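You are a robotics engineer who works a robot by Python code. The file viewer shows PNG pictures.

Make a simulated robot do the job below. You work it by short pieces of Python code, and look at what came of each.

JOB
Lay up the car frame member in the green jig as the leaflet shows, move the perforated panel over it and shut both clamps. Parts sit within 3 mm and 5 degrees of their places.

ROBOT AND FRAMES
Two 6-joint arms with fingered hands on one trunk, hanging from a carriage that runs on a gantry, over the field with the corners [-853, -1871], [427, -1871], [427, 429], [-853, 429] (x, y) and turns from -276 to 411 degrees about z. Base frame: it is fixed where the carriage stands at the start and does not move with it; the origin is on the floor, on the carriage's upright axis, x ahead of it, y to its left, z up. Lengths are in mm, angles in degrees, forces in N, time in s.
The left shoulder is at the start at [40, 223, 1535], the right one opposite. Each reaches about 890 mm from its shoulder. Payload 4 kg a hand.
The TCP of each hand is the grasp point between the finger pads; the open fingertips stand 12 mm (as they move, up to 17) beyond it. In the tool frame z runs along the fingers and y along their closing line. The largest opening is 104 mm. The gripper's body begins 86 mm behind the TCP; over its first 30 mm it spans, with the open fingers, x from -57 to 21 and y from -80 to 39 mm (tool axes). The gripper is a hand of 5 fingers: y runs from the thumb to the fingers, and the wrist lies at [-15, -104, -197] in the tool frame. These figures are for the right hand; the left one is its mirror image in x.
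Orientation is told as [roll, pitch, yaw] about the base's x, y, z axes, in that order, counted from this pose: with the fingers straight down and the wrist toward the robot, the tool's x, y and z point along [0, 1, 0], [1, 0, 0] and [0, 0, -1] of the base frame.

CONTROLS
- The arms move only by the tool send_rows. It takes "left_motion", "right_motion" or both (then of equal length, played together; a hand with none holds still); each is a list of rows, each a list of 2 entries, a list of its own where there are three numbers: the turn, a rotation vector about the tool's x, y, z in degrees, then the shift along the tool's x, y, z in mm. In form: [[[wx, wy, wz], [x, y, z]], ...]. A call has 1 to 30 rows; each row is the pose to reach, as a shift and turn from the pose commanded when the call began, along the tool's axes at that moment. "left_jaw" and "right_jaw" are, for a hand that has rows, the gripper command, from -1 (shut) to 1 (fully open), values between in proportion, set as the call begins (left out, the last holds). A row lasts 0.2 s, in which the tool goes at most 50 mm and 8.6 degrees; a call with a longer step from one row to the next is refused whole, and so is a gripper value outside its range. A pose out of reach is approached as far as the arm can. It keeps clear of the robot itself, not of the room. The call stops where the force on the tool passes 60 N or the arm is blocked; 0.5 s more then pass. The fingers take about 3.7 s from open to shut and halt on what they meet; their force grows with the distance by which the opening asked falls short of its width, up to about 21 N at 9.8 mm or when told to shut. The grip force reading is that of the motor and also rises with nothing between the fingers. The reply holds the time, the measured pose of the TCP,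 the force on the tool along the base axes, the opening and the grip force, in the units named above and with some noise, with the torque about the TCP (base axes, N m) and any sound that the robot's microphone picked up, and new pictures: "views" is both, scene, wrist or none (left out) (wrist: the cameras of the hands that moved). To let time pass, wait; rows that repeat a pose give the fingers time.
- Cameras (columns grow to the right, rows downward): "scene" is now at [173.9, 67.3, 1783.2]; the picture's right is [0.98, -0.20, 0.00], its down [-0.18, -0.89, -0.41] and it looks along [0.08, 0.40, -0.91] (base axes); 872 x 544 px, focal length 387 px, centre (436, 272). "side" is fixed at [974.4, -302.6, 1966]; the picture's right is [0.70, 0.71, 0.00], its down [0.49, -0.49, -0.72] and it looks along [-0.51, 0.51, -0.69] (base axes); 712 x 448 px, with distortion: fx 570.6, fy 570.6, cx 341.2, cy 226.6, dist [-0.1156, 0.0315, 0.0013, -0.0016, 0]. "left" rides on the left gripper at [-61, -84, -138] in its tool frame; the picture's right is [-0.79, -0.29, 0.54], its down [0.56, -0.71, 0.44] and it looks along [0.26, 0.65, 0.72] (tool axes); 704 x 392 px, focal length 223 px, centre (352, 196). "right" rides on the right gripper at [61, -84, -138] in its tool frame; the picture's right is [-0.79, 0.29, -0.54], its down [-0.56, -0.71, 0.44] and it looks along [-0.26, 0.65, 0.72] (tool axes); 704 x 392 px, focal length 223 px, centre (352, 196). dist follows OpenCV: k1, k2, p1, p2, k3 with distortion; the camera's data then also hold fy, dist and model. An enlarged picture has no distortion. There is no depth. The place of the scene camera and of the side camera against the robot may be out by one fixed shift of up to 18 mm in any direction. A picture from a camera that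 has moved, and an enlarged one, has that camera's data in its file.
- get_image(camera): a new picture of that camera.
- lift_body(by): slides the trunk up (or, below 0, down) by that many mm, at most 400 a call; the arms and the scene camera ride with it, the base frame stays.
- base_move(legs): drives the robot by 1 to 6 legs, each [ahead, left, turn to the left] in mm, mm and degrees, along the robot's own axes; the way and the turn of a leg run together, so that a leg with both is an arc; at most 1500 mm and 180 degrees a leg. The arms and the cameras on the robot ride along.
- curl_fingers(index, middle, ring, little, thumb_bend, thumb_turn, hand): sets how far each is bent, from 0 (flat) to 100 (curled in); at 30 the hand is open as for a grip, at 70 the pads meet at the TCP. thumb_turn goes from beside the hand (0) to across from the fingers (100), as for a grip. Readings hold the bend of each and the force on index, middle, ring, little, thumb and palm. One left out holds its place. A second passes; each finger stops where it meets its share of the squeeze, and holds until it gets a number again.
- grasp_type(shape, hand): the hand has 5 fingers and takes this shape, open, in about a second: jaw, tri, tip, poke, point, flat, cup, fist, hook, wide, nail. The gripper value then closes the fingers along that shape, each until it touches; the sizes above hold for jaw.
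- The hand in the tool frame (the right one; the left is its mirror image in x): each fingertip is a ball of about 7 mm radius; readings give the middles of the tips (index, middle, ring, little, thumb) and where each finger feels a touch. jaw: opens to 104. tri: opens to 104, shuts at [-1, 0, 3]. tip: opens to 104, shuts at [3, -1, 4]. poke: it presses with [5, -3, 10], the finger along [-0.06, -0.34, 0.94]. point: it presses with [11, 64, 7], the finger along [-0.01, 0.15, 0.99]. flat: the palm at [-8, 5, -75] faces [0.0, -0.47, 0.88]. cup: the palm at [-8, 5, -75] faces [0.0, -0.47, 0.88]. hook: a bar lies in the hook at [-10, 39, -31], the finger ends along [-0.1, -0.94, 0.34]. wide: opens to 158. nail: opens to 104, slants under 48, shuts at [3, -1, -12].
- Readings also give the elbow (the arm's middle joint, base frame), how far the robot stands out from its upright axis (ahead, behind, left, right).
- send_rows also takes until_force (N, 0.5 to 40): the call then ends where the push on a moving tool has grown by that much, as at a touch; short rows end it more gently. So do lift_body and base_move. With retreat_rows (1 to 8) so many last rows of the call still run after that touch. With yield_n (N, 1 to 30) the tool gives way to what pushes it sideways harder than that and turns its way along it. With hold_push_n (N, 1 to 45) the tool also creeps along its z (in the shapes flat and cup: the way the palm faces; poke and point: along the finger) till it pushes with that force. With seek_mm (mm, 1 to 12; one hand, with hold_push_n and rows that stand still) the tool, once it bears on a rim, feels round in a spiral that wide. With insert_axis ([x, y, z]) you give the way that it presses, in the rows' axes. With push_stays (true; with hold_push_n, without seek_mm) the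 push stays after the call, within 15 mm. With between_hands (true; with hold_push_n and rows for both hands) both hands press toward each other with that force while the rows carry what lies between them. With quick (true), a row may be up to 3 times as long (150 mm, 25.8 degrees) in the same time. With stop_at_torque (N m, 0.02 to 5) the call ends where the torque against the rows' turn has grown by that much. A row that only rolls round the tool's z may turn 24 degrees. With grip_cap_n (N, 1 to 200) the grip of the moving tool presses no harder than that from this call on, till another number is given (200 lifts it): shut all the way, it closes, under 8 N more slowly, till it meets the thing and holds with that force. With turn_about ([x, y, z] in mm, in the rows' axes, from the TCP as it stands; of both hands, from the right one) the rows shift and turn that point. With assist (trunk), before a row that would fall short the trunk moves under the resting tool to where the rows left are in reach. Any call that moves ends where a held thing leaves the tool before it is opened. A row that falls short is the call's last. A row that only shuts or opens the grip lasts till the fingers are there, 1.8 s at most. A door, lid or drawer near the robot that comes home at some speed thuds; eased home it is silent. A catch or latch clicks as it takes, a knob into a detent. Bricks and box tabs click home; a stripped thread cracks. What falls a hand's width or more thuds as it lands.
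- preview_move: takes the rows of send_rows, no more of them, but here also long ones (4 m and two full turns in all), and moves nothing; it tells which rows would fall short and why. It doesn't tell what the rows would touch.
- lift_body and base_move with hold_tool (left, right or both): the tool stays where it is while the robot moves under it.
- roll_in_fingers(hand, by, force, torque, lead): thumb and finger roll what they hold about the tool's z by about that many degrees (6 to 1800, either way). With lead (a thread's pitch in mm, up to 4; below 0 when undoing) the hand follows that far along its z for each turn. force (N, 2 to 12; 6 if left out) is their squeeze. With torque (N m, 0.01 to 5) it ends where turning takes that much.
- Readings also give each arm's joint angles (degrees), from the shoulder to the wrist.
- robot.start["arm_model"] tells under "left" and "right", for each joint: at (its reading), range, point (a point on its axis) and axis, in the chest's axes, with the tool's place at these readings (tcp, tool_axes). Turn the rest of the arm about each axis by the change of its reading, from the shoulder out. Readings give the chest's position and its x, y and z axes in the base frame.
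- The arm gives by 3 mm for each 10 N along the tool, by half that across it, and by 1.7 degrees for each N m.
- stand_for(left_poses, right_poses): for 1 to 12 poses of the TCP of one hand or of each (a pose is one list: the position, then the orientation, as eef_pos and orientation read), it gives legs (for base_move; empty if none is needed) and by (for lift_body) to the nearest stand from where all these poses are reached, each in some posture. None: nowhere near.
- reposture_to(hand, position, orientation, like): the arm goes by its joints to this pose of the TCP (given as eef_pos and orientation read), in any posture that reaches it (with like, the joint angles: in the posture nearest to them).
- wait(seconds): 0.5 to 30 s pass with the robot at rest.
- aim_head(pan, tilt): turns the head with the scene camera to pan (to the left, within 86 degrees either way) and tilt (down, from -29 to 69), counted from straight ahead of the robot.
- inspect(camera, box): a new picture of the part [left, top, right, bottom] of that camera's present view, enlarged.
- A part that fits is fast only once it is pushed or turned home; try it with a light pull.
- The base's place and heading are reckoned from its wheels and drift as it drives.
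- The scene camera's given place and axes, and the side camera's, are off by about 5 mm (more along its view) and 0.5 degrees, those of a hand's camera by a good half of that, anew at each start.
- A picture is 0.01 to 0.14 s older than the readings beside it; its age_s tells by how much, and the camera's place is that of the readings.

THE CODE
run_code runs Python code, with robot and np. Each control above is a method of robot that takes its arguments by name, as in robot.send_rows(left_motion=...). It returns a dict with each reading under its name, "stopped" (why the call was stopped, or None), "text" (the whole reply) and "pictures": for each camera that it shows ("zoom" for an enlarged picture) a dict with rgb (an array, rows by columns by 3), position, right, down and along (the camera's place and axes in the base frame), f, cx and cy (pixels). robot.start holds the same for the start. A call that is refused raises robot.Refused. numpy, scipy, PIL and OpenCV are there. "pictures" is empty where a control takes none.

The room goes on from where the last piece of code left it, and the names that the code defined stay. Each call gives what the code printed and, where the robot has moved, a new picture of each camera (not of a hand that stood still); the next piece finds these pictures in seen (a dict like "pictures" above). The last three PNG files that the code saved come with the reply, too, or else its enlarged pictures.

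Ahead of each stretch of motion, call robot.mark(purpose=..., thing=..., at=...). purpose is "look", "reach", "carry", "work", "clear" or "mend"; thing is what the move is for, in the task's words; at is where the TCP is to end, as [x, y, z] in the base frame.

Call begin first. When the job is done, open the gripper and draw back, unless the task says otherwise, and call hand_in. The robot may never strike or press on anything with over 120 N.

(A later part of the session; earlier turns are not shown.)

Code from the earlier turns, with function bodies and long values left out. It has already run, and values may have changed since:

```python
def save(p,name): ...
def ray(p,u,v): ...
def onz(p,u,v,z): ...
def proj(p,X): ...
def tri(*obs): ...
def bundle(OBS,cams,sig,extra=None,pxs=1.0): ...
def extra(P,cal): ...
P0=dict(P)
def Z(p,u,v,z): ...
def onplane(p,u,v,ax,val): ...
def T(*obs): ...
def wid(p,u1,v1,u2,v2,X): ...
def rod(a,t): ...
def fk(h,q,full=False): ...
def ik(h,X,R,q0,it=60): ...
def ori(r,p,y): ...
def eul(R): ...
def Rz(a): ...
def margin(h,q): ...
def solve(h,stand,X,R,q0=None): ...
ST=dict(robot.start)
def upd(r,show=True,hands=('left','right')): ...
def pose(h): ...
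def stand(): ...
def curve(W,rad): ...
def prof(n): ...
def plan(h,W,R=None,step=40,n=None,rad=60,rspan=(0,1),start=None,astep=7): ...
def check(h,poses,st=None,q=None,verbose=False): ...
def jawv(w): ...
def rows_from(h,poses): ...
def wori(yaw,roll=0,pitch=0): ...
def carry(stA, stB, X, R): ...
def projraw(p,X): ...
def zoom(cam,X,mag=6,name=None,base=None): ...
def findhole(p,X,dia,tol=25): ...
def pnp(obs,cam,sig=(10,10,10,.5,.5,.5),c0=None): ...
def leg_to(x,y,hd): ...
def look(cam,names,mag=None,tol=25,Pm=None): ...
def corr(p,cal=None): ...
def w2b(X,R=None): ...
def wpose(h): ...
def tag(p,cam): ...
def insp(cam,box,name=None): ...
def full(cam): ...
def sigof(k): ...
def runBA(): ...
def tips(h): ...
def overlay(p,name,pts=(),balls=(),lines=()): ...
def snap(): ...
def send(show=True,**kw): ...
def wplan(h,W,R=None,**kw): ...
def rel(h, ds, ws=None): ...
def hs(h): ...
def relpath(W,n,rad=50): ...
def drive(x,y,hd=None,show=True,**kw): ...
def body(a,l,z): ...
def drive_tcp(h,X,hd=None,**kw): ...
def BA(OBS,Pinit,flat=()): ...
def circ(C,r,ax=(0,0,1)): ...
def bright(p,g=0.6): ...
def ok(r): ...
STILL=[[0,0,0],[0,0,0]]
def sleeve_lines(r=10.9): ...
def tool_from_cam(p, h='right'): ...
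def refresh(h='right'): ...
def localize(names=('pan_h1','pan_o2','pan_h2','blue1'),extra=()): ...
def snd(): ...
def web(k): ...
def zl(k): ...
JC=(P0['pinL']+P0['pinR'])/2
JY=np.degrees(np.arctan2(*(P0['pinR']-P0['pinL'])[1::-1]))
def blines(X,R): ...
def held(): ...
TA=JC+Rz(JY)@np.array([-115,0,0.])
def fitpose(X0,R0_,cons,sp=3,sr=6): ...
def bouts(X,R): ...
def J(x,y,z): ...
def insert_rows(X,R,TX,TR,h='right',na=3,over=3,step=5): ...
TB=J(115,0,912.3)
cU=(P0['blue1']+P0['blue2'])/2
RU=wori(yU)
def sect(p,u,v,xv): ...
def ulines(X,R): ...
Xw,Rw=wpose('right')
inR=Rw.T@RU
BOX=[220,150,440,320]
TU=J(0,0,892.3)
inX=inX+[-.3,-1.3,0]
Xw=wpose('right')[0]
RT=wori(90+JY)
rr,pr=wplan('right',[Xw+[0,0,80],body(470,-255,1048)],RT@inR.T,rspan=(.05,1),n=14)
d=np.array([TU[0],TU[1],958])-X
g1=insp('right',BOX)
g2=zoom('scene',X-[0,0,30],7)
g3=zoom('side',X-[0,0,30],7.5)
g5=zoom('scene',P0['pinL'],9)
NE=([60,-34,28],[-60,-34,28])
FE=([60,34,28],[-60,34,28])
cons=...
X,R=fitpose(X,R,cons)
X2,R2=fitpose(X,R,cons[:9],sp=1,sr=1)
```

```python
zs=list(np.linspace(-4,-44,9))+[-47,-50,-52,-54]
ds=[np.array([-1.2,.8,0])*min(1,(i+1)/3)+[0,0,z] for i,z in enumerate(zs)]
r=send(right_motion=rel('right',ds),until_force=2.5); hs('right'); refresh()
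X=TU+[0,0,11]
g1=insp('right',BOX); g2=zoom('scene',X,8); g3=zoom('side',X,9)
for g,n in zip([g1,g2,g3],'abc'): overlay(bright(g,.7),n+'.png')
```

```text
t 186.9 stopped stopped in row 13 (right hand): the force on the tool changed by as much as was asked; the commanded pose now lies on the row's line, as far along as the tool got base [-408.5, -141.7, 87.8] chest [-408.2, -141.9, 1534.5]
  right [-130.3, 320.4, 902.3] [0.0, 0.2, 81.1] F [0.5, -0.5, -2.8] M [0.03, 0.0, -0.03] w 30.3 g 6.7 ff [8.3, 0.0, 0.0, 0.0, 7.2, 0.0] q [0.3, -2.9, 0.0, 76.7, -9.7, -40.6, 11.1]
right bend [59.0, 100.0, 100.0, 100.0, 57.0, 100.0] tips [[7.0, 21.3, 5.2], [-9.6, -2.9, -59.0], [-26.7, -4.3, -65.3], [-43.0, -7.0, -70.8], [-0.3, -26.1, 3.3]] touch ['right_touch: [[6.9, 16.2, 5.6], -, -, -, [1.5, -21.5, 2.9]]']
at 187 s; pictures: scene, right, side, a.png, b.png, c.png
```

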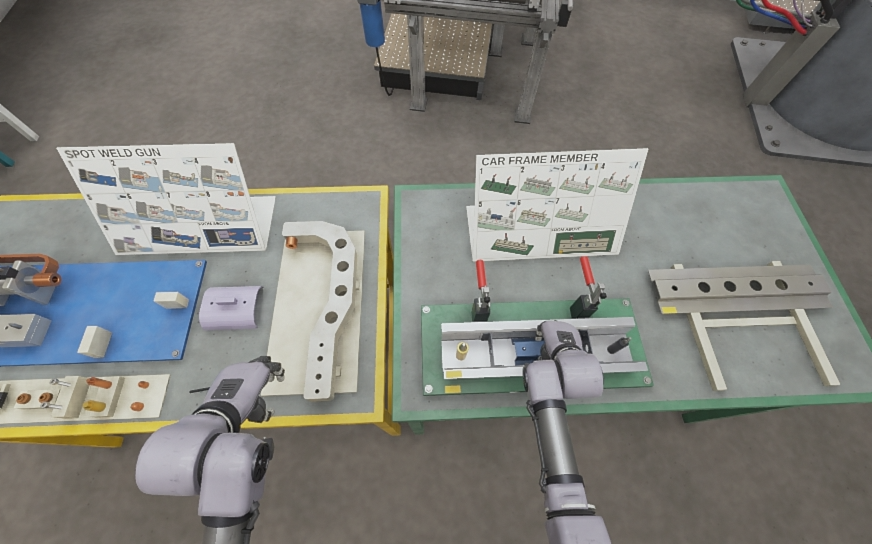

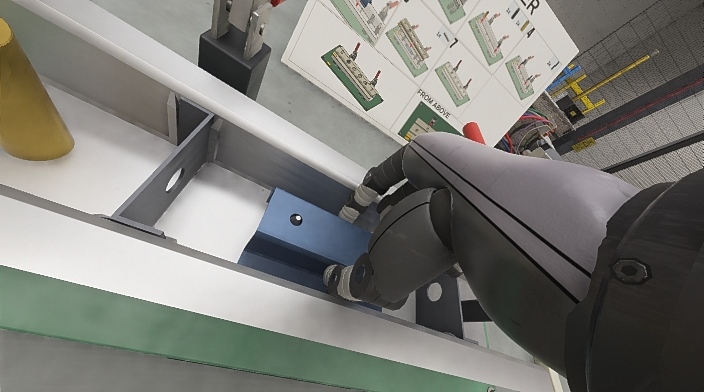

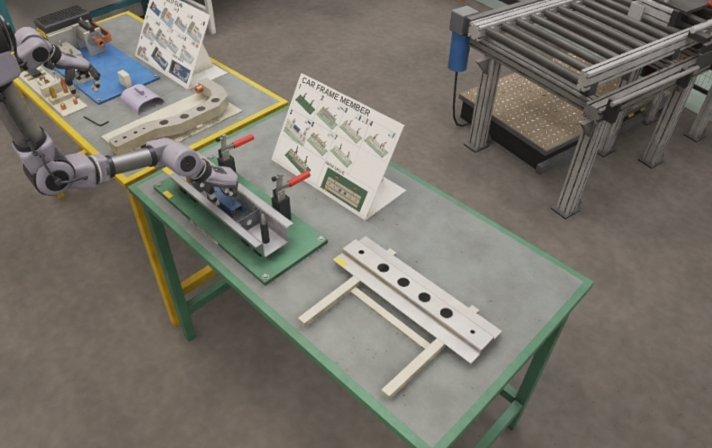

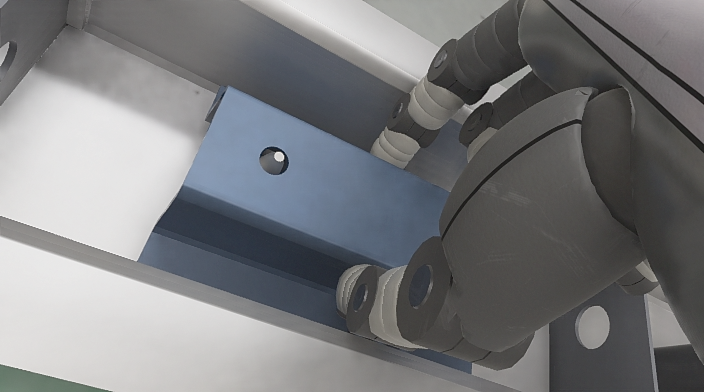

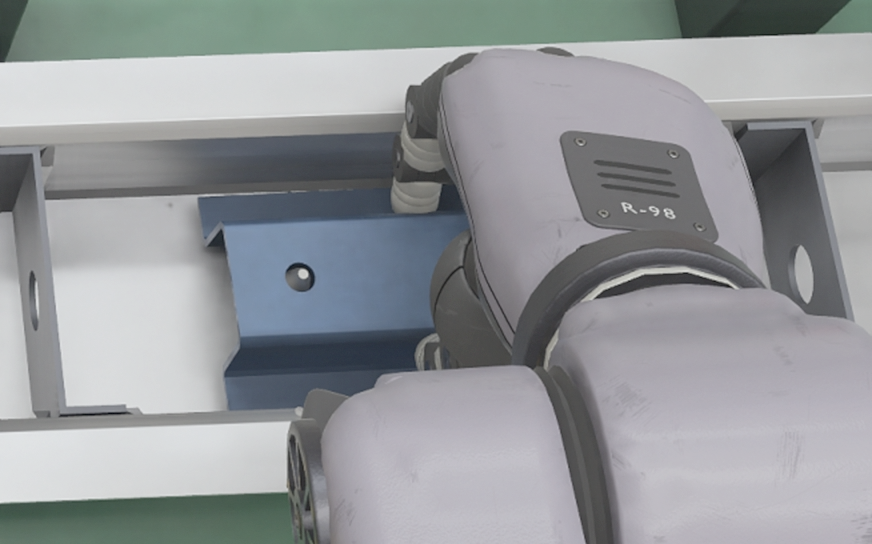

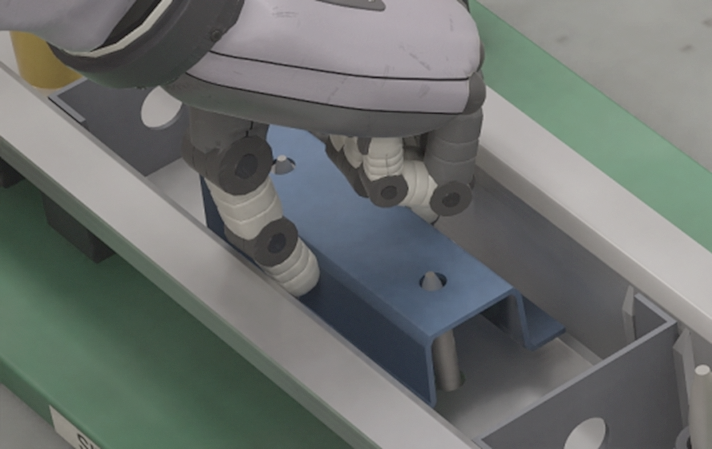

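```python
robot.mark(purpose='clear',thing='blue bracket',at=[-130,320,1020])
r=send(right_motion=[STILL],right_jaw=jawv(39)); hs('right'); snd(); refresh()
g1=insp('right',BOX); g2=zoom('scene',TU,8); g3=zoom('side',TU,9)
for g,n in zip([g1,g2,g3],'abc'): overlay(bright(g,.7),n+'.png',lines=ulines(TU,RT))
```

```text
t 188.6 stopped None base [-408.5, -141.8, 87.8] chest [-408.1, -142.1, 1534.5]
  right [-129.0, 319.3, 902.3] [0.0, 0.3, 81.2] F [-0.7, -4.3, 1.8] M [-0.06, 0.01, 0.04] w 35.4 g 0.1 ff [7.7, 0.0, 0.1, 0.0, 4.9, 0.0] q [0.2, -2.7, 0.0, 77.0, -9.4, -40.9, 10.8]
right bend [58.0, 100.0, 100.0, 100.0, 55.0, 100.0] tips [[8.1, 23.1, 4.2], [-9.6, -2.9, -59.0], [-26.7, -4.3, -65.3], [-43.0, -7.0, -70.8], [-0.3, -26.1, 3.3]] touch ['right_mean force: [-0.05, -1.61, 0.27]', 'right_touch: [[10.0, 38.0, -9.6], -, -, -, [-1.9, -43.2, -11.1]]']
[]
at 189 s; pictures: scene, right, side, a.png, b.png, c.png
```

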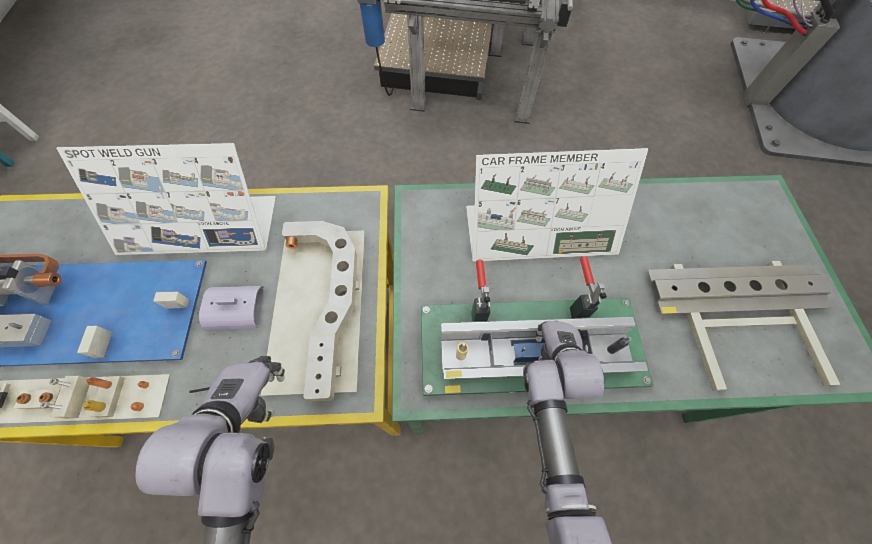

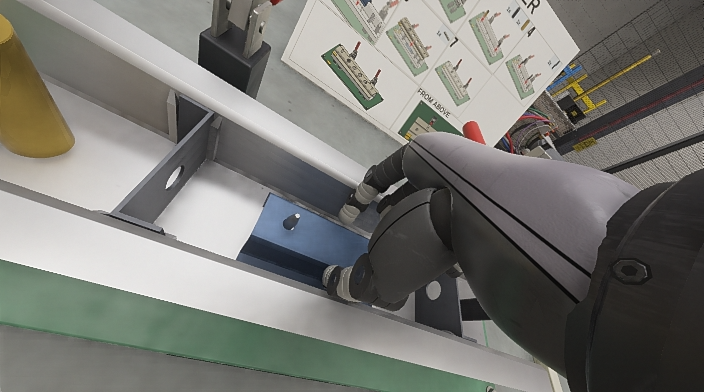

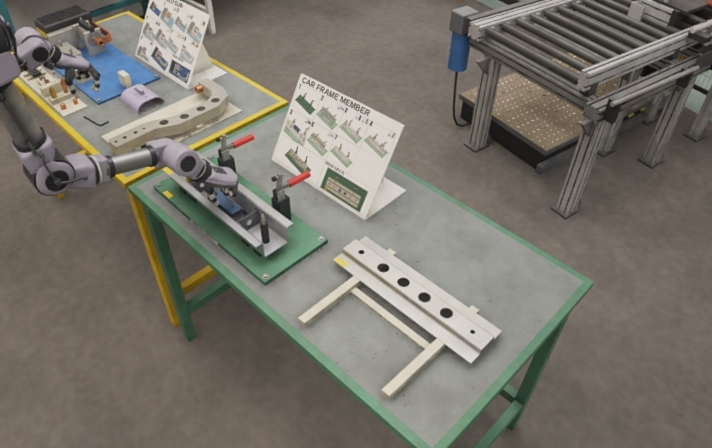

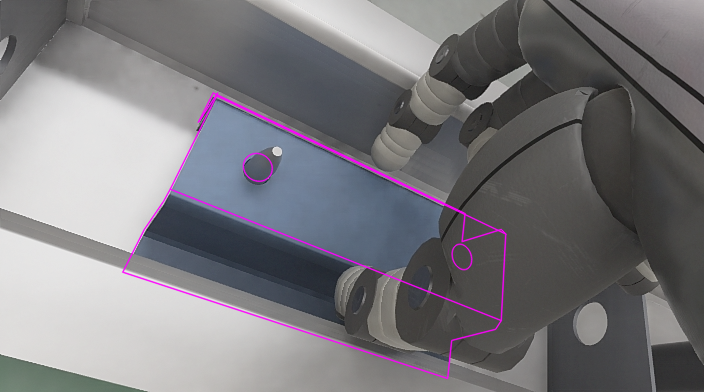

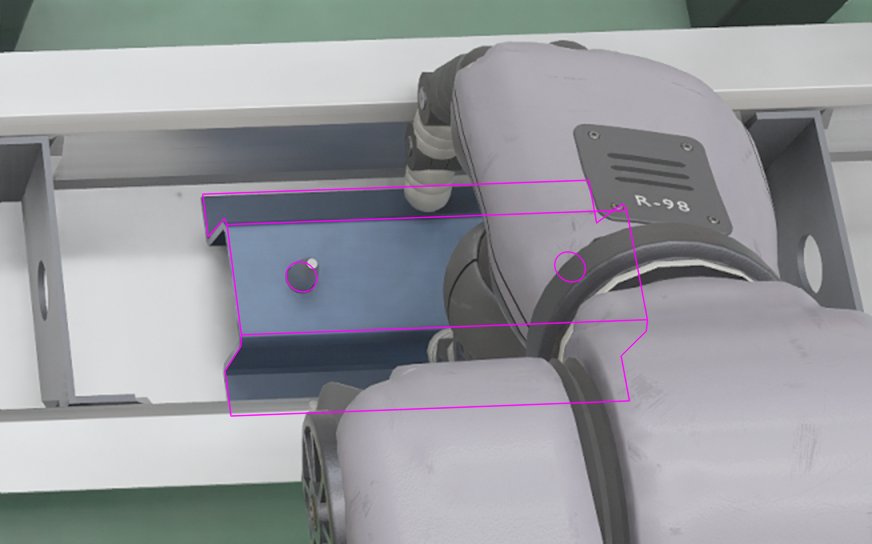

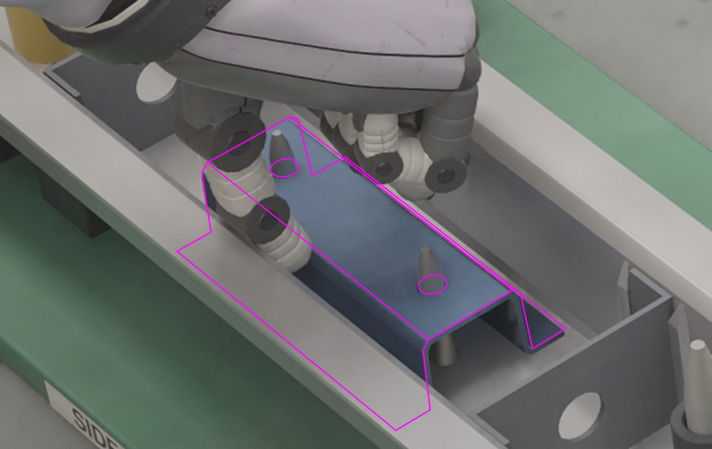

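```python
PC=(P0['pan_h1']+P0['pan_h2'])/2; PY=np.degrees(np.arctan2(*(P0['pan_h2']-P0['pan_h1'])[1::-1])); print(PC,PY)
stP=(421,-66,87.5,1534.5); RLp,RRp=wori(90+PY,-2),wori(90+PY,2)
XL,RL=carry(stand(),stP,[PC[0]-206,PC[1],1035],RLp); XR,RR=carry(stand(),stP,[PC[0]+206,PC[1],1035],RRp); print(XL,XR)
Xb=pose('right')[0]
rl,pl=plan('left',[XL],RL,n=13); _,pr=plan('right',[Xb+[0,0,110],XR],RR,n=11,rspan=(.4,1),rad=40,start=(Xb+[0,0,9],pose('right')[1]))
pr=[(Xb+[0,0,3],pose('right')[1]),(Xb+[0,0,9],pose('right')[1])]+pr; rr=rows_from('right',pr)
check('left',pl);check('right',pr)
t=robot.preview_move(left_motion=rl+rows_from('left',[(XL-[0,0,180],RL)]),right_motion=rr+rows_from('right',[(XR-[0,0,180],RR)]))['text']; print(t[:300])
assert t.startswith('every')
r=ok(send(left_motion=rl,right_motion=rr,left_jaw=jawv(72)))
robot.mark(purpose='reach',thing='perforated panel',at=[float(PC[0]+206),float(PC[1]),855])
upd(robot.grasp_type(shape='tri',hand='right'),False)
ALL=ulines(TU,RT)+bouts(TA,wori(180+JY))[:1]+bouts(TB,wori(180+JY))[:1]+[circ([*P0['pinL'][:2],932.3],12.5),circ([*P0['pinR'][:2],932.3],10.9)]
overlay(bright(zoom('scene',TU,4),.8),'a.png',lines=ALL)
r=ok(drive(*stP[:3])); print(refresh('left'),refresh('right'))
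localize(names=('pan_h1','pan_o1','pan_o4','pan_h2'))
g1=zoom('left',[PC[0]-230,PC[1],850],4,'b.png'); g2=zoom('side',[PC[0]+230,PC[1],850],9,'c.png')
```

```text
[446.64 478.29 857.21] 0.08578048577139986
[-591.71  401.54 1035.  ] [-179.71  403.7  1035.  ]
left ok True rows 13 max dq 4.3 margin 12.8 min|j6| 63.5 end [  8.8  -10.21   0.    91.83  -9.98 -63.54   2.88]
right ok True rows 13 max dq 4.8 margin 15.3 min|j6| 41.6 end [ 12.01  -7.73   0.    88.71  -4.3  -63.83  -2.23]
every row is in reach
left fingertips at the last pose, as now bent (base frame): [[-584.0, 431.0, 851.0], [-602.0, 431.0, 851.0], [-619.0, 395.0, 910.0], [-636.0, 392.0, 915.0], [-591.0, 372.0, 852.0]]
right fingertips at the last pose, as now bent (base frame): [[-189.0, 430.0, 852.0], [-168.0, 40
t 191.7 stopped None base [-408.5, -141.8, 87.8] chest [-408.1, -141.8, 1534.5]
  left [-591.8, 401.2, 1034.9] [-2.1, 0.0, 90.4] F [-0.4, -0.1, 1.4] M [0.0, -0.02, 0.0] w 72.3 g 0.1 ff [0.0, 0.0, 0.0, 0.0, 0.0, 0.1] q [9.0, -10.0, 0.0, 91.5, -9.7, -63.5, 2.9]
  right [-180.0, 406.2, 1036.5] [2.1, -0.1, 90.4] F [-1.2, 0.1, -0.6] M [-0.01, 0.01, 0.03] w 38.6 g 0.1 ff [0.0, 0.0, 0.0, 0.0, 0.1, 0.1] q [12.4, -7.9, 0.0, 88.1, -4.5, -63.6, -2.1]
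t 197.2 stopped None base [413.4, -61.8, 88.5] chest [416.3, -60.8, 1534.9]
  left [228.5, 483.7, 1034.7] [-2.1, 0.1, 90.8] F [-0.5, -0.7, -0.7] M [0.0, 0.02, 0.01] w 72.3 g 0.0 ff [0.0, 0.0, 0.1, 0.0, 0.0, 0.1] q [9.0, -10.0, 0.0, 91.5, -9.7, -63.4, 2.9]
  right [639.8, 489.7, 1036.2] [2.0, 0.0, 90.7] F [-0.1, 0.5, 0.5] M [0.03, -0.02, 0.01] w 96.3 g 0.1 ff [0.0, 0.0, 0.1, 0.0, 0.1, 0.0] q [12.4, -7.9, 0.0, 88.2, -4.5, -63.5, -2.1]
([226.1, 480.8, 1035.7], [-2.12, 0.01, 90.64]) ([639.2, 488.5, 1035.5], [2.0, -0.14, 90.81])
scene pan_h1 [ 1.09 -1.3   0.  ]
scene pan_o1 [ 0.98 -1.22  0.  ]
scene pan_o4 [ 0.89 -1.23  0.  ]
scene pan_h2 [ 0.81 -1.21  0.  ]
drift [-0.41  0.4  -0.  ] []
at 199 s; pictures: scene, right, left, side, a.png, b.png, c.png
```

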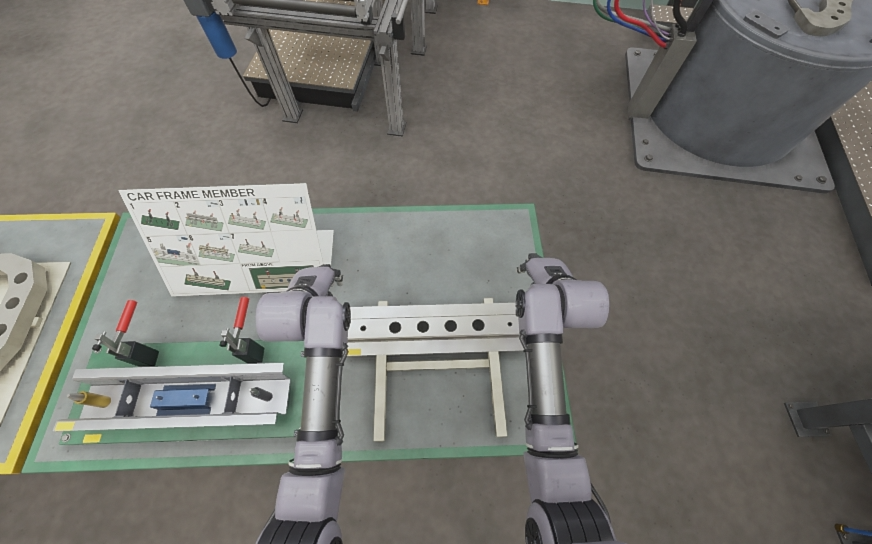

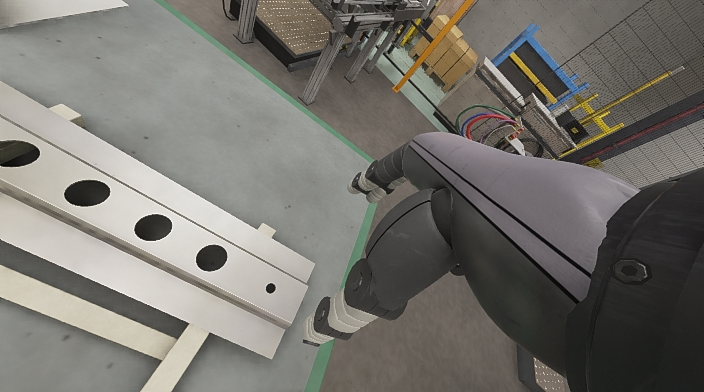

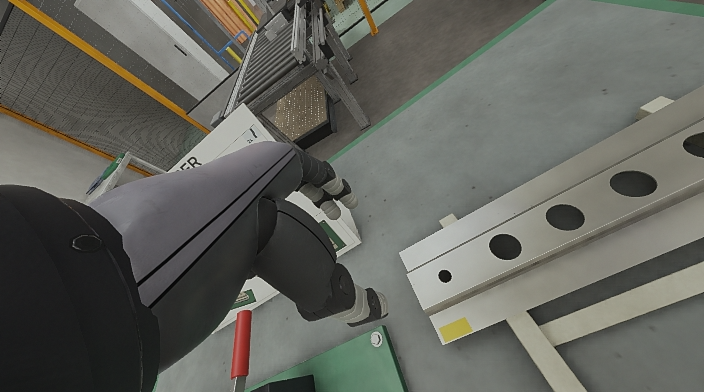

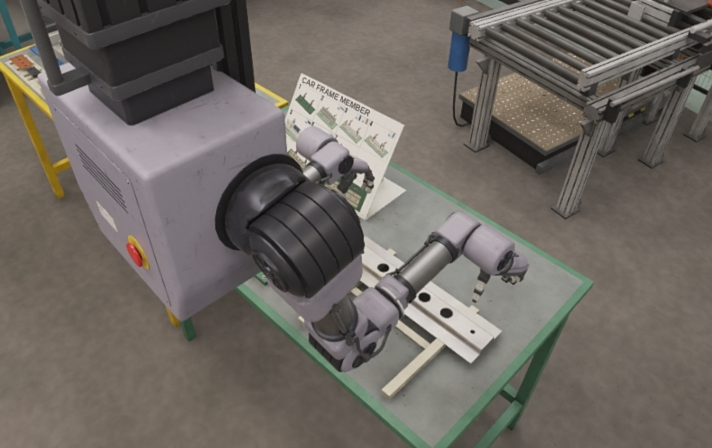

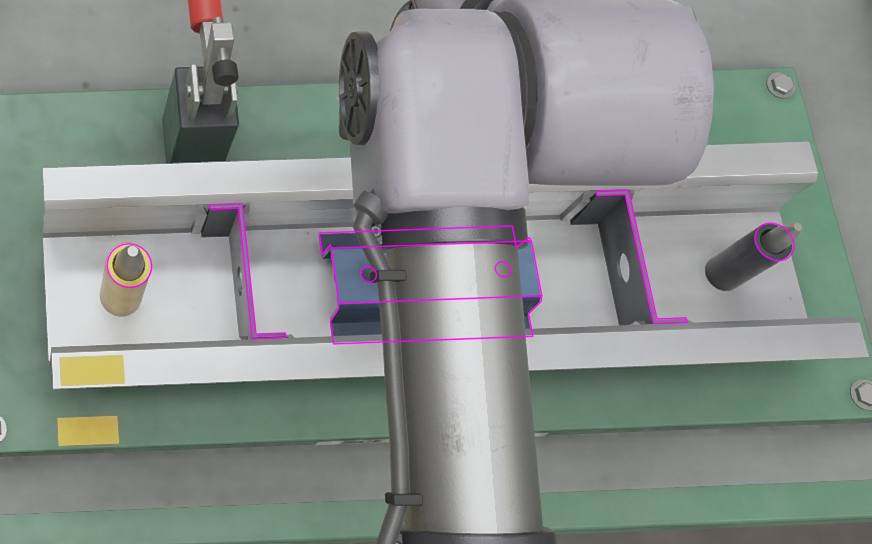

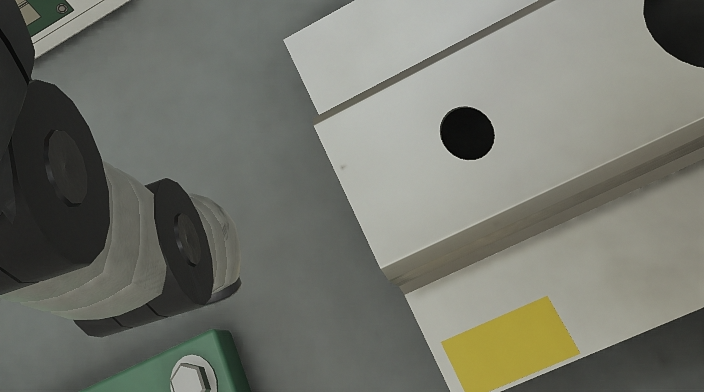

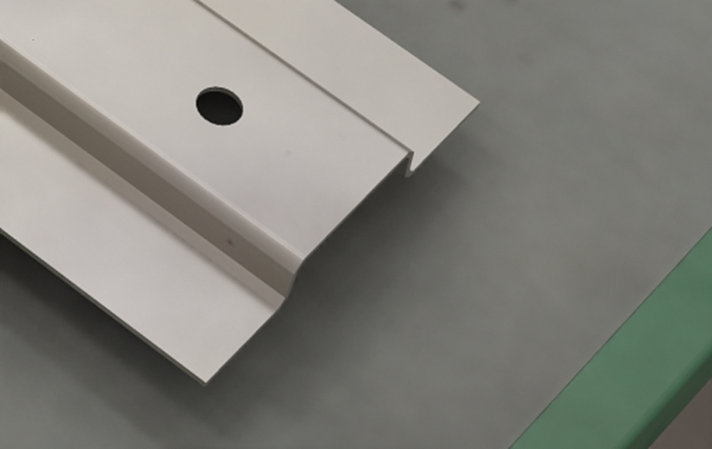

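```python
xe=Z(g2,205,381,P0['pan_FR'][2])[0]; print(xe,Z(g2,479,101,P0['pan_FR'][2]),P0['pan_FR'],PC)
for u,v in [(205,381),(276,310),(285,298),(295,274),(303,260),(409,150),(413,153),(413,172),(479,101)]: print(onplane(g2,u,v,0,xe)-[0,PC[1],0])
xl=Z(g1,284,40,P0['pan_FR'][2])[0]
for u,v in [(284,40),(314,126),(381,268),(386,277),(399,287),(404,294)]: print(Z(g1,u,v,857.2)-[0,PC[1],0],Z(g1,u,v,841)-[0,PC[1],0])
overlay(bright(zoom('scene',TU,3.3),.8),'a.png',lines=ALL)
```

```text
675.9823464918376 [675.95 542.89 841.1 ] [677.1  415.38 841.1 ] [446.64 478.29 857.21]
[675.98 -63.12 841.1 ]
[675.98 -30.9  840.05]
[675.98 -27.37 842.01]
[675.98 -25.64 851.55]
[675.98 -23.19 855.56]
[675.98  25.47 857.05]
[675.98  29.   852.11]
[675.98  33.47 838.66]
[675.98  64.5  841.23]
[220.05  56.75 857.2 ] [216.61  63.66 841.  ]
[216.54  23.84 857.2 ] [212.93  29.08 841.  ]
[216.82 -24.61 857.2 ] [213.22 -21.82 841.  ]
[217.05 -27.44 857.2 ] [213.47 -24.8  841.  ]
[219.47 -31.38 857.2 ] [216.01 -28.93 841.  ]
[219.96 -33.64 857.2 ] [216.52 -31.31 841.  ]
at 201 s; pictures: a.png
```

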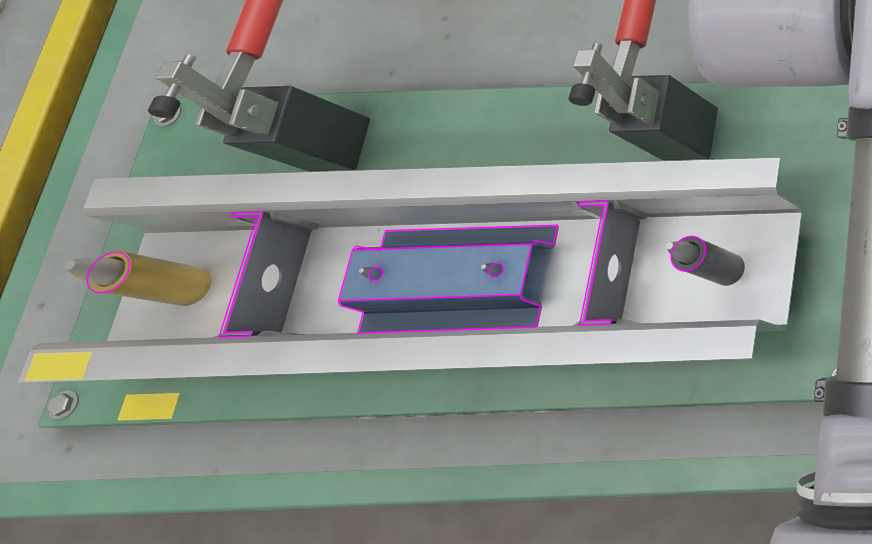

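```python
RLp,RRp=wori(90+PY,-1,1.2),wori(90+PY,1,1.2)
print((RLp@[0,-33,0])[2])
RLp,RRp=wori(90+PY,-1,-1.2),wori(90+PY,1,-1.2); print((RLp@[0,-33,0])[2])
gL=np.array([PC[0]-205,PC[1]-.3+.8,861]); gR=np.array([PC[0]+205,PC[1]+.3+.8,861])
rl,pl=wplan('left',[gL+[0,0,60],gL],RLp,n=10,rspan=(0,.6)); rr,pr=wplan('right',[gR+[0,0,60],gR],RRp,n=10,rspan=(0,.6))
check('left',pl);check('right',pr)
t=robot.preview_move(left_motion=rl,right_motion=rr)['text']; assert t.startswith('every'),t
r=ok(send(left_motion=rl,right_motion=rr,left_jaw=jawv(65),right_jaw=jawv(65),grip_cap_n=200)); refresh('left'); refresh('right'); hs('left');hs('right')
for h in('left','right'): print(tips(h)[[0,1,4]]-[PC[0],PC[1],0])
overlay(insp('left',[270,160,470,330]),'a.png',pts=[P0['pan_h1']]); overlay(insp('right',[234,160,434,330]),'b.png',pts=[P0['pan_h2']])
```

```text
0.6910998561507796
-0.6910998561507796
left ok True rows 10 max dq 6.5 margin 12.6 min|j6| 25.4 end [ 14.62  -8.33   0.    48.04 -18.4  -25.37  15.23]
right ok True rows 10 max dq 6.3 margin 16.0 min|j6| 26.4 end [ 17.1   -3.95   0.    47.36  -4.28 -26.35   1.77]
t 205.4 stopped None base [413.7, -61.7, 88.5] chest [416.6, -60.8, 1534.9]
  left [244.3, 480.5, 861.7] [-1.1, -1.3, 90.3] F [0.2, -1.0, 1.0] M [-0.01, 0.01, 0.01] w 65.7 g 0.0 ff [0.0, 0.1, 0.0, 0.1, 0.0, 0.1] q [14.7, -8.0, 0.0, 48.1, -18.1, -25.5, 15.4]
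  right [651.9, 479.4, 861.8] [1.0, -1.2, 89.9] F [-1.0, 0.4, 0.6] M [0.0, 0.03, -0.01] w 64.2 g 0.1 ff [0.0, 0.0, 0.0, 0.1, 0.0, 0.0] q [17.0, -4.4, 0.0, 47.5, -5.2, -26.4, 2.4]
left bend [45.0, 45.0, 95.0, 96.0, 45.0, 100.0] tips [[-9.0, 39.6, 4.2], [10.3, 40.1, 4.4], [25.7, -7.1, -55.0], [42.5, -10.3, -60.5], [-0.5, -40.5, 2.9]] touch []
right bend [45.0, 45.0, 95.0, 96.0, 46.0, 99.0] tips [[8.8, 40.1, 4.5], [-10.0, 39.4, 4.3], [-25.3, -6.9, -56.3], [-41.8, -9.3, -61.5], [0.5, -40.2, 3.0]] touch []
[[-196.41   40.78  857.82]
 [-215.7    41.27  857.27]
 [-204.85  -39.33  857.44]]
[[197.68  40.   857.84]
 [216.48  39.26 857.73]
 [205.81 -40.33 857.4 ]]
at 205 s; pictures: scene, right, left, side, a.png, b.png
```

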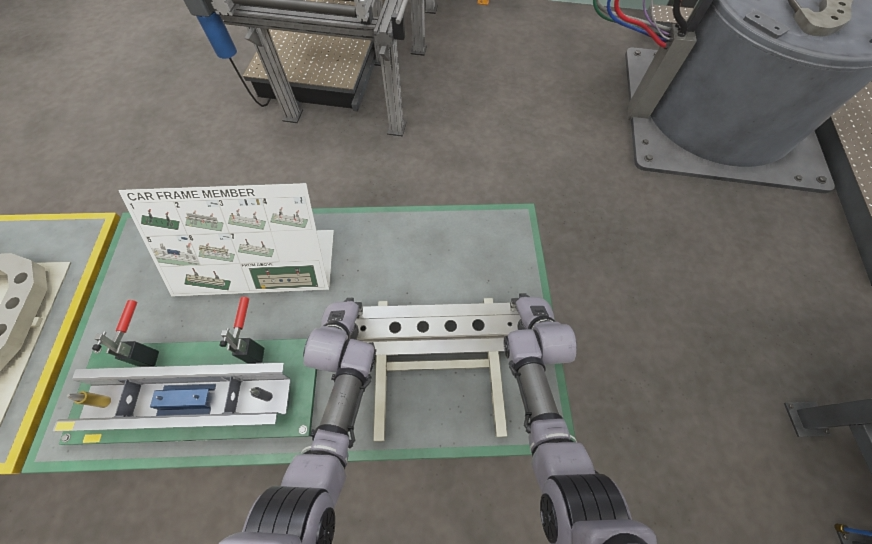

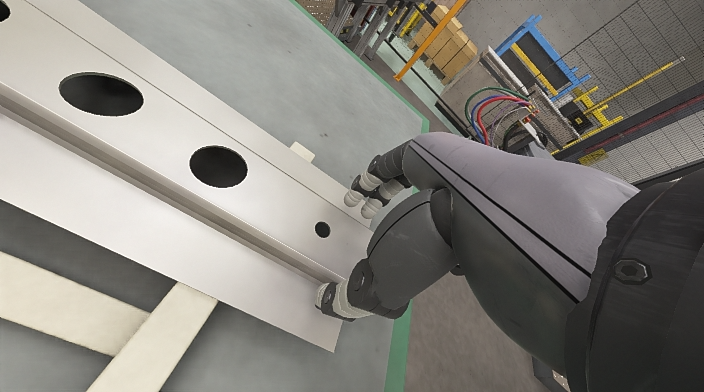

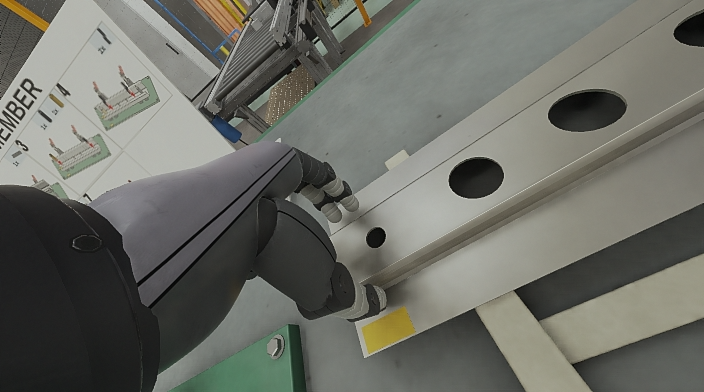

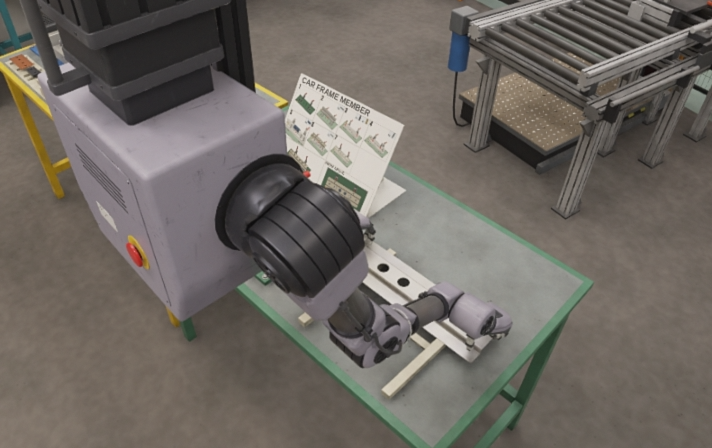

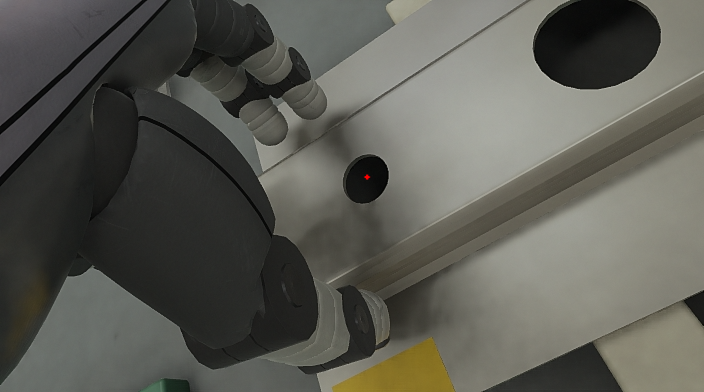

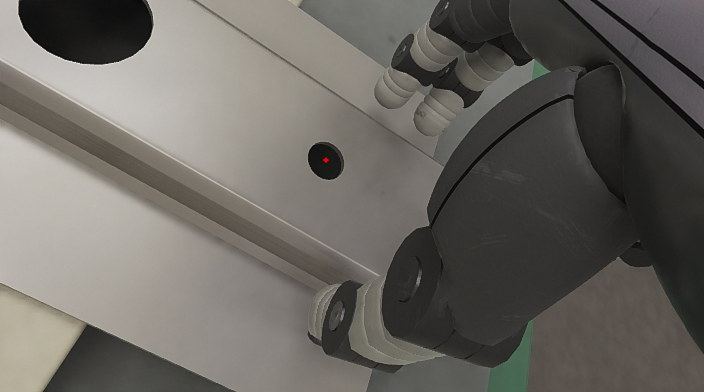

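```python
ds=[[0,0,-z] for z in [3,5,6.5,7.5,8.5,9.5,10.5]]
r=send(left_motion=rel('left',ds),right_motion=rel('right',ds),until_force=3); hs('left');hs('right')
r=ok(send(left_motion=[STILL]*7,right_motion=[STILL]*7,left_jaw=-1,right_jaw=-1,grip_cap_n=17,hold_push_n=2)); hs('left');hs('right'); refresh('left'); refresh('right')
for h in('left','right'): print(tips(h)[[0,1,4]]-[PC[0],PC[1],0])
overlay(insp('left',[270,160,470,330]),'a.png',pts=[P0['pan_h1']]); overlay(insp('right',[234,160,434,330]),'b.png',pts=[P0['pan_h2']])
```

```text
t 207.0 stopped stopped in row 6 (left hand): the force on the tool changed by as much as was asked; the commanded pose now lies on the row's line, as far along as the tool got base [413.7, -61.7, 88.5] chest [416.5, -60.7, 1534.9]
  left [244.8, 481.6, 853.2] [-1.1, -1.2, 90.3] F [0.4, 0.1, 0.6] M [-0.04, 0.02, 0.0] w 65.8 g 0.0 ff [0.0, 0.0, 0.0, 0.2, 0.7, 0.0] q [15.8, -7.8, 0.0, 44.8, -19.3, -23.4, 17.1]
  right [652.2, 479.9, 854.1] [1.0, -1.2, 89.9] F [0.0, 0.2, -0.4] M [0.04, -0.01, 0.0] w 64.5 g 0.1 ff [0.1, 0.0, 0.0, 0.0, 0.0, 0.0] q [18.3, -4.3, 0.0, 44.0, -5.6, -24.2, 3.0]
left bend [45.0, 45.0, 95.0, 96.0, 45.0, 99.0] tips [[-9.0, 39.6, 4.2], [10.3, 40.1, 4.4], [25.7, -7.1, -55.0], [42.5, -10.3, -60.5], [-0.1, -40.8, 2.4]] touch ['left_touch: [-, -, -, -, [-2.9, -45.8, 12.5]]']
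right bend [45.0, 45.0, 95.0, 96.0, 46.0, 99.0] tips [[8.8, 40.1, 4.5], [-10.0, 39.4, 4.3], [-25.3, -6.9, -56.3], [-41.8, -9.3, -61.5], [-0.3, -40.9, 3.4]] touch []
t 209.6 stopped None base [413.6, -61.7, 88.5] chest [416.6, -60.6, 1534.8]
  left [243.7, 480.3, 854.8] [-1.1, -1.0, 90.2] F [0.6, 1.1, 0.6] M [-0.1, -0.01, 0.01] w 49.5 g 17.5 ff [8.6, 8.5, 0.1, 0.0, 16.5, 0.1] q [15.5, -7.9, 0.0, 45.2, -19.3, -23.7, 16.9]
  right [651.9, 479.9, 854.0] [0.9, -1.0, 89.9] F [-0.7, -0.4, -0.2] M [-0.01, 0.01, -0.01] w 49.7 g 17.3 ff [8.4, 8.0, 0.0, 0.1, 17.1, 0.1] q [18.3, -4.4, 0.0, 43.9, -5.6, -24.3, 3.0]
left bend [52.0, 52.0, 100.0, 100.0, 51.0, 100.0] tips [[-7.7, 30.6, 4.1], [10.0, 30.9, 3.6], [26.6, -4.0, -66.0], [43.1, -6.4, -71.3], [0.2, -34.7, 2.7]] touch ['left_mean force: [0.63, 0.13, 2.52]', 'left_touch: [[-7.7, 25.7, 4.5], [9.4, 26.3, 4.4], -, -, [-0.1, -31.6, 4.1]]']
right bend [51.0, 51.0, 100.0, 100.0, 52.0, 100.0] tips [[7.7, 31.4, 3.7], [-10.7, 31.8, 3.7], [-26.2, -5.9, -66.4], [-42.9, -8.0, -70.9], [0.2, -34.2, 2.4]] touch ['right_mean force: [-0.28, -1.13, 2.36]', 'right_touch: [[7.9, 26.5, 4.1], [-10.0, 27.0, 4.7], -, -, [0.0, -28.7, 3.8]]']
[[-196.76   31.47  852.5 ]
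 [-214.47   31.77  852.65]
 [-204.7   -33.84  852.58]]
[[197.44  32.16 851.07]
 [215.84  32.54 850.76]
 [204.86 -33.46 851.12]]
at 210 s; pictures: scene, right, left, side, a.png, b.png
```

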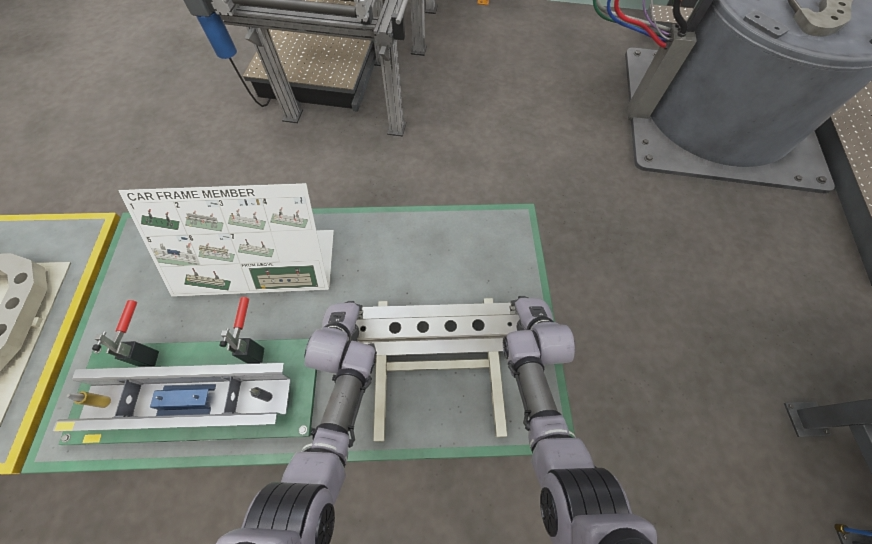

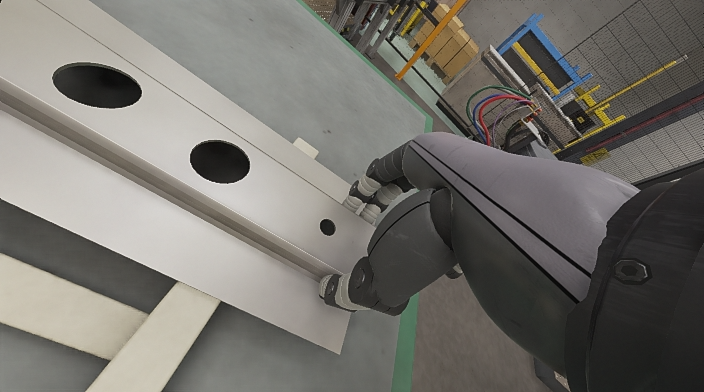

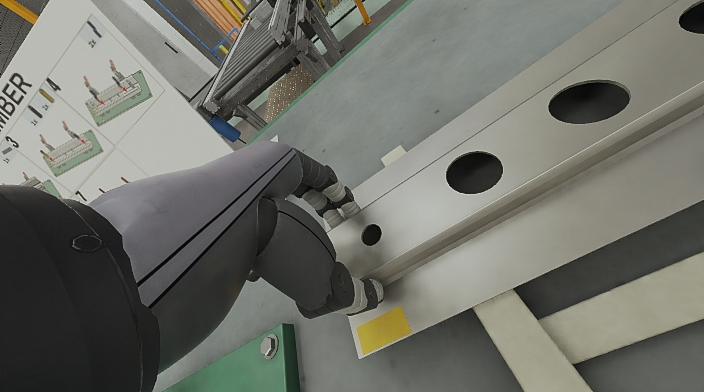

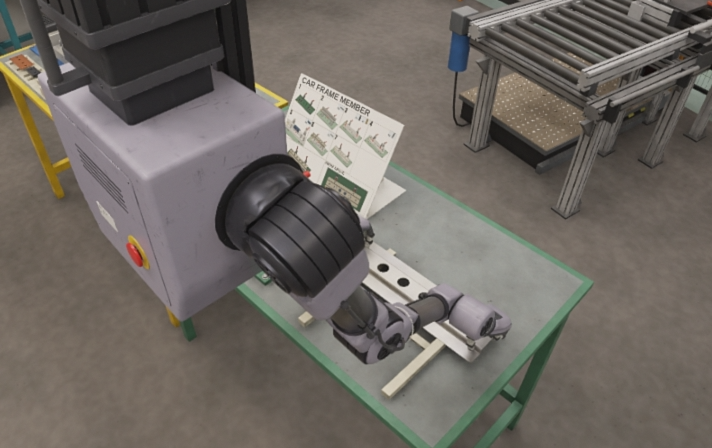

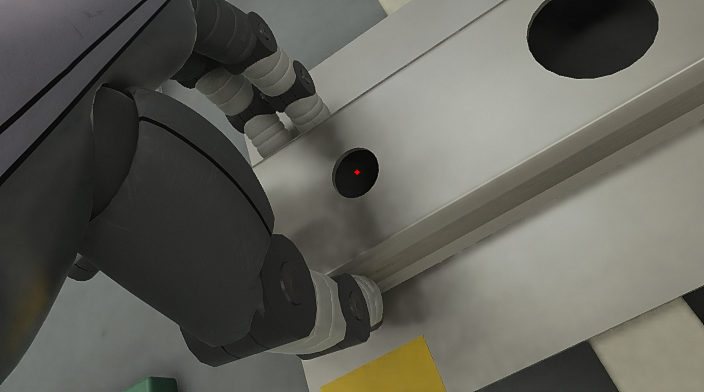

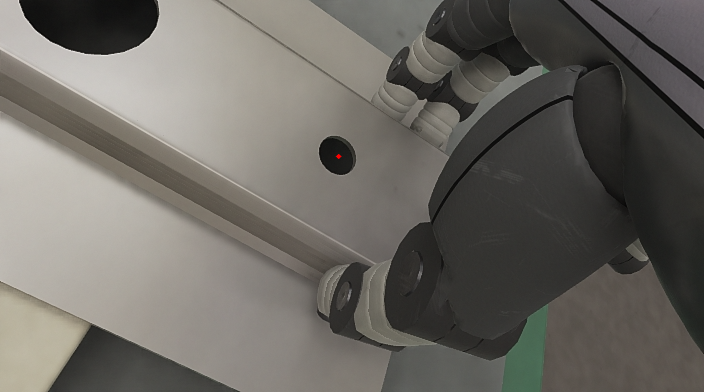

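```python
robot.mark(purpose='carry',thing='perforated panel',at=[float(JC[0]+205),float(JC[1]),931])
ds=[[0,0,z] for z in [1.5,3,4.5,6,7,8,9,10]]
r=ok(send(left_motion=rel('left',ds),right_motion=rel('right',ds))); hs('left');hs('right')
insp('left',[270,160,470,330],'a.png'); insp('right',[234,160,434,330],'b.png');
```

```text
t 212.3 stopped None base [413.7, -61.7, 88.5] chest [416.5, -61.0, 1534.9]
  left [243.2, 480.9, 865.5] [-1.0, -1.1, 90.2] F [0.3, -0.6, -5.9] M [0.03, -0.02, -0.03] w 48.7 g 17.0 ff [7.7, 7.8, 0.1, 0.0, 15.7, 0.0] q [14.4, -8.1, 0.0, 49.4, -17.5, -26.5, 14.7]
  right [652.1, 478.2, 864.3] [1.0, -1.1, 89.8] F [-0.8, 0.1, -5.9] M [-0.02, 0.02, -0.03] w 49.1 g 17.3 ff [8.4, 7.5, 0.0, 0.1, 15.8, 0.0] q [16.8, -4.6, 0.0, 48.4, -5.4, -27.1, 2.5]
left bend [52.0, 52.0, 100.0, 100.0, 51.0, 100.0] tips [[-7.7, 30.6, 4.1], [10.0, 30.9, 3.6], [26.6, -4.0, -66.0], [43.1, -6.4, -71.3], [0.2, -34.7, 2.7]] touch ['left_touch: [[-8.2, 25.8, 3.8], [10.0, 25.9, 4.2], -, -, [0.7, -30.1, 3.7]]']
right bend [51.0, 51.0, 100.0, 100.0, 52.0, 100.0] tips [[7.7, 31.4, 3.7], [-10.1, 33.1, 3.4], [-26.2, -5.9, -66.4], [-42.9, -8.0, -70.9], [0.2, -34.2, 2.4]] touch ['right_touch: [[8.2, 27.7, 3.7], [-10.0, 26.2, 4.1], -, -, [-0.7, -28.5, 4.3]]']
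at 212 s; pictures: scene, right, left, side, a.png, b.png
```

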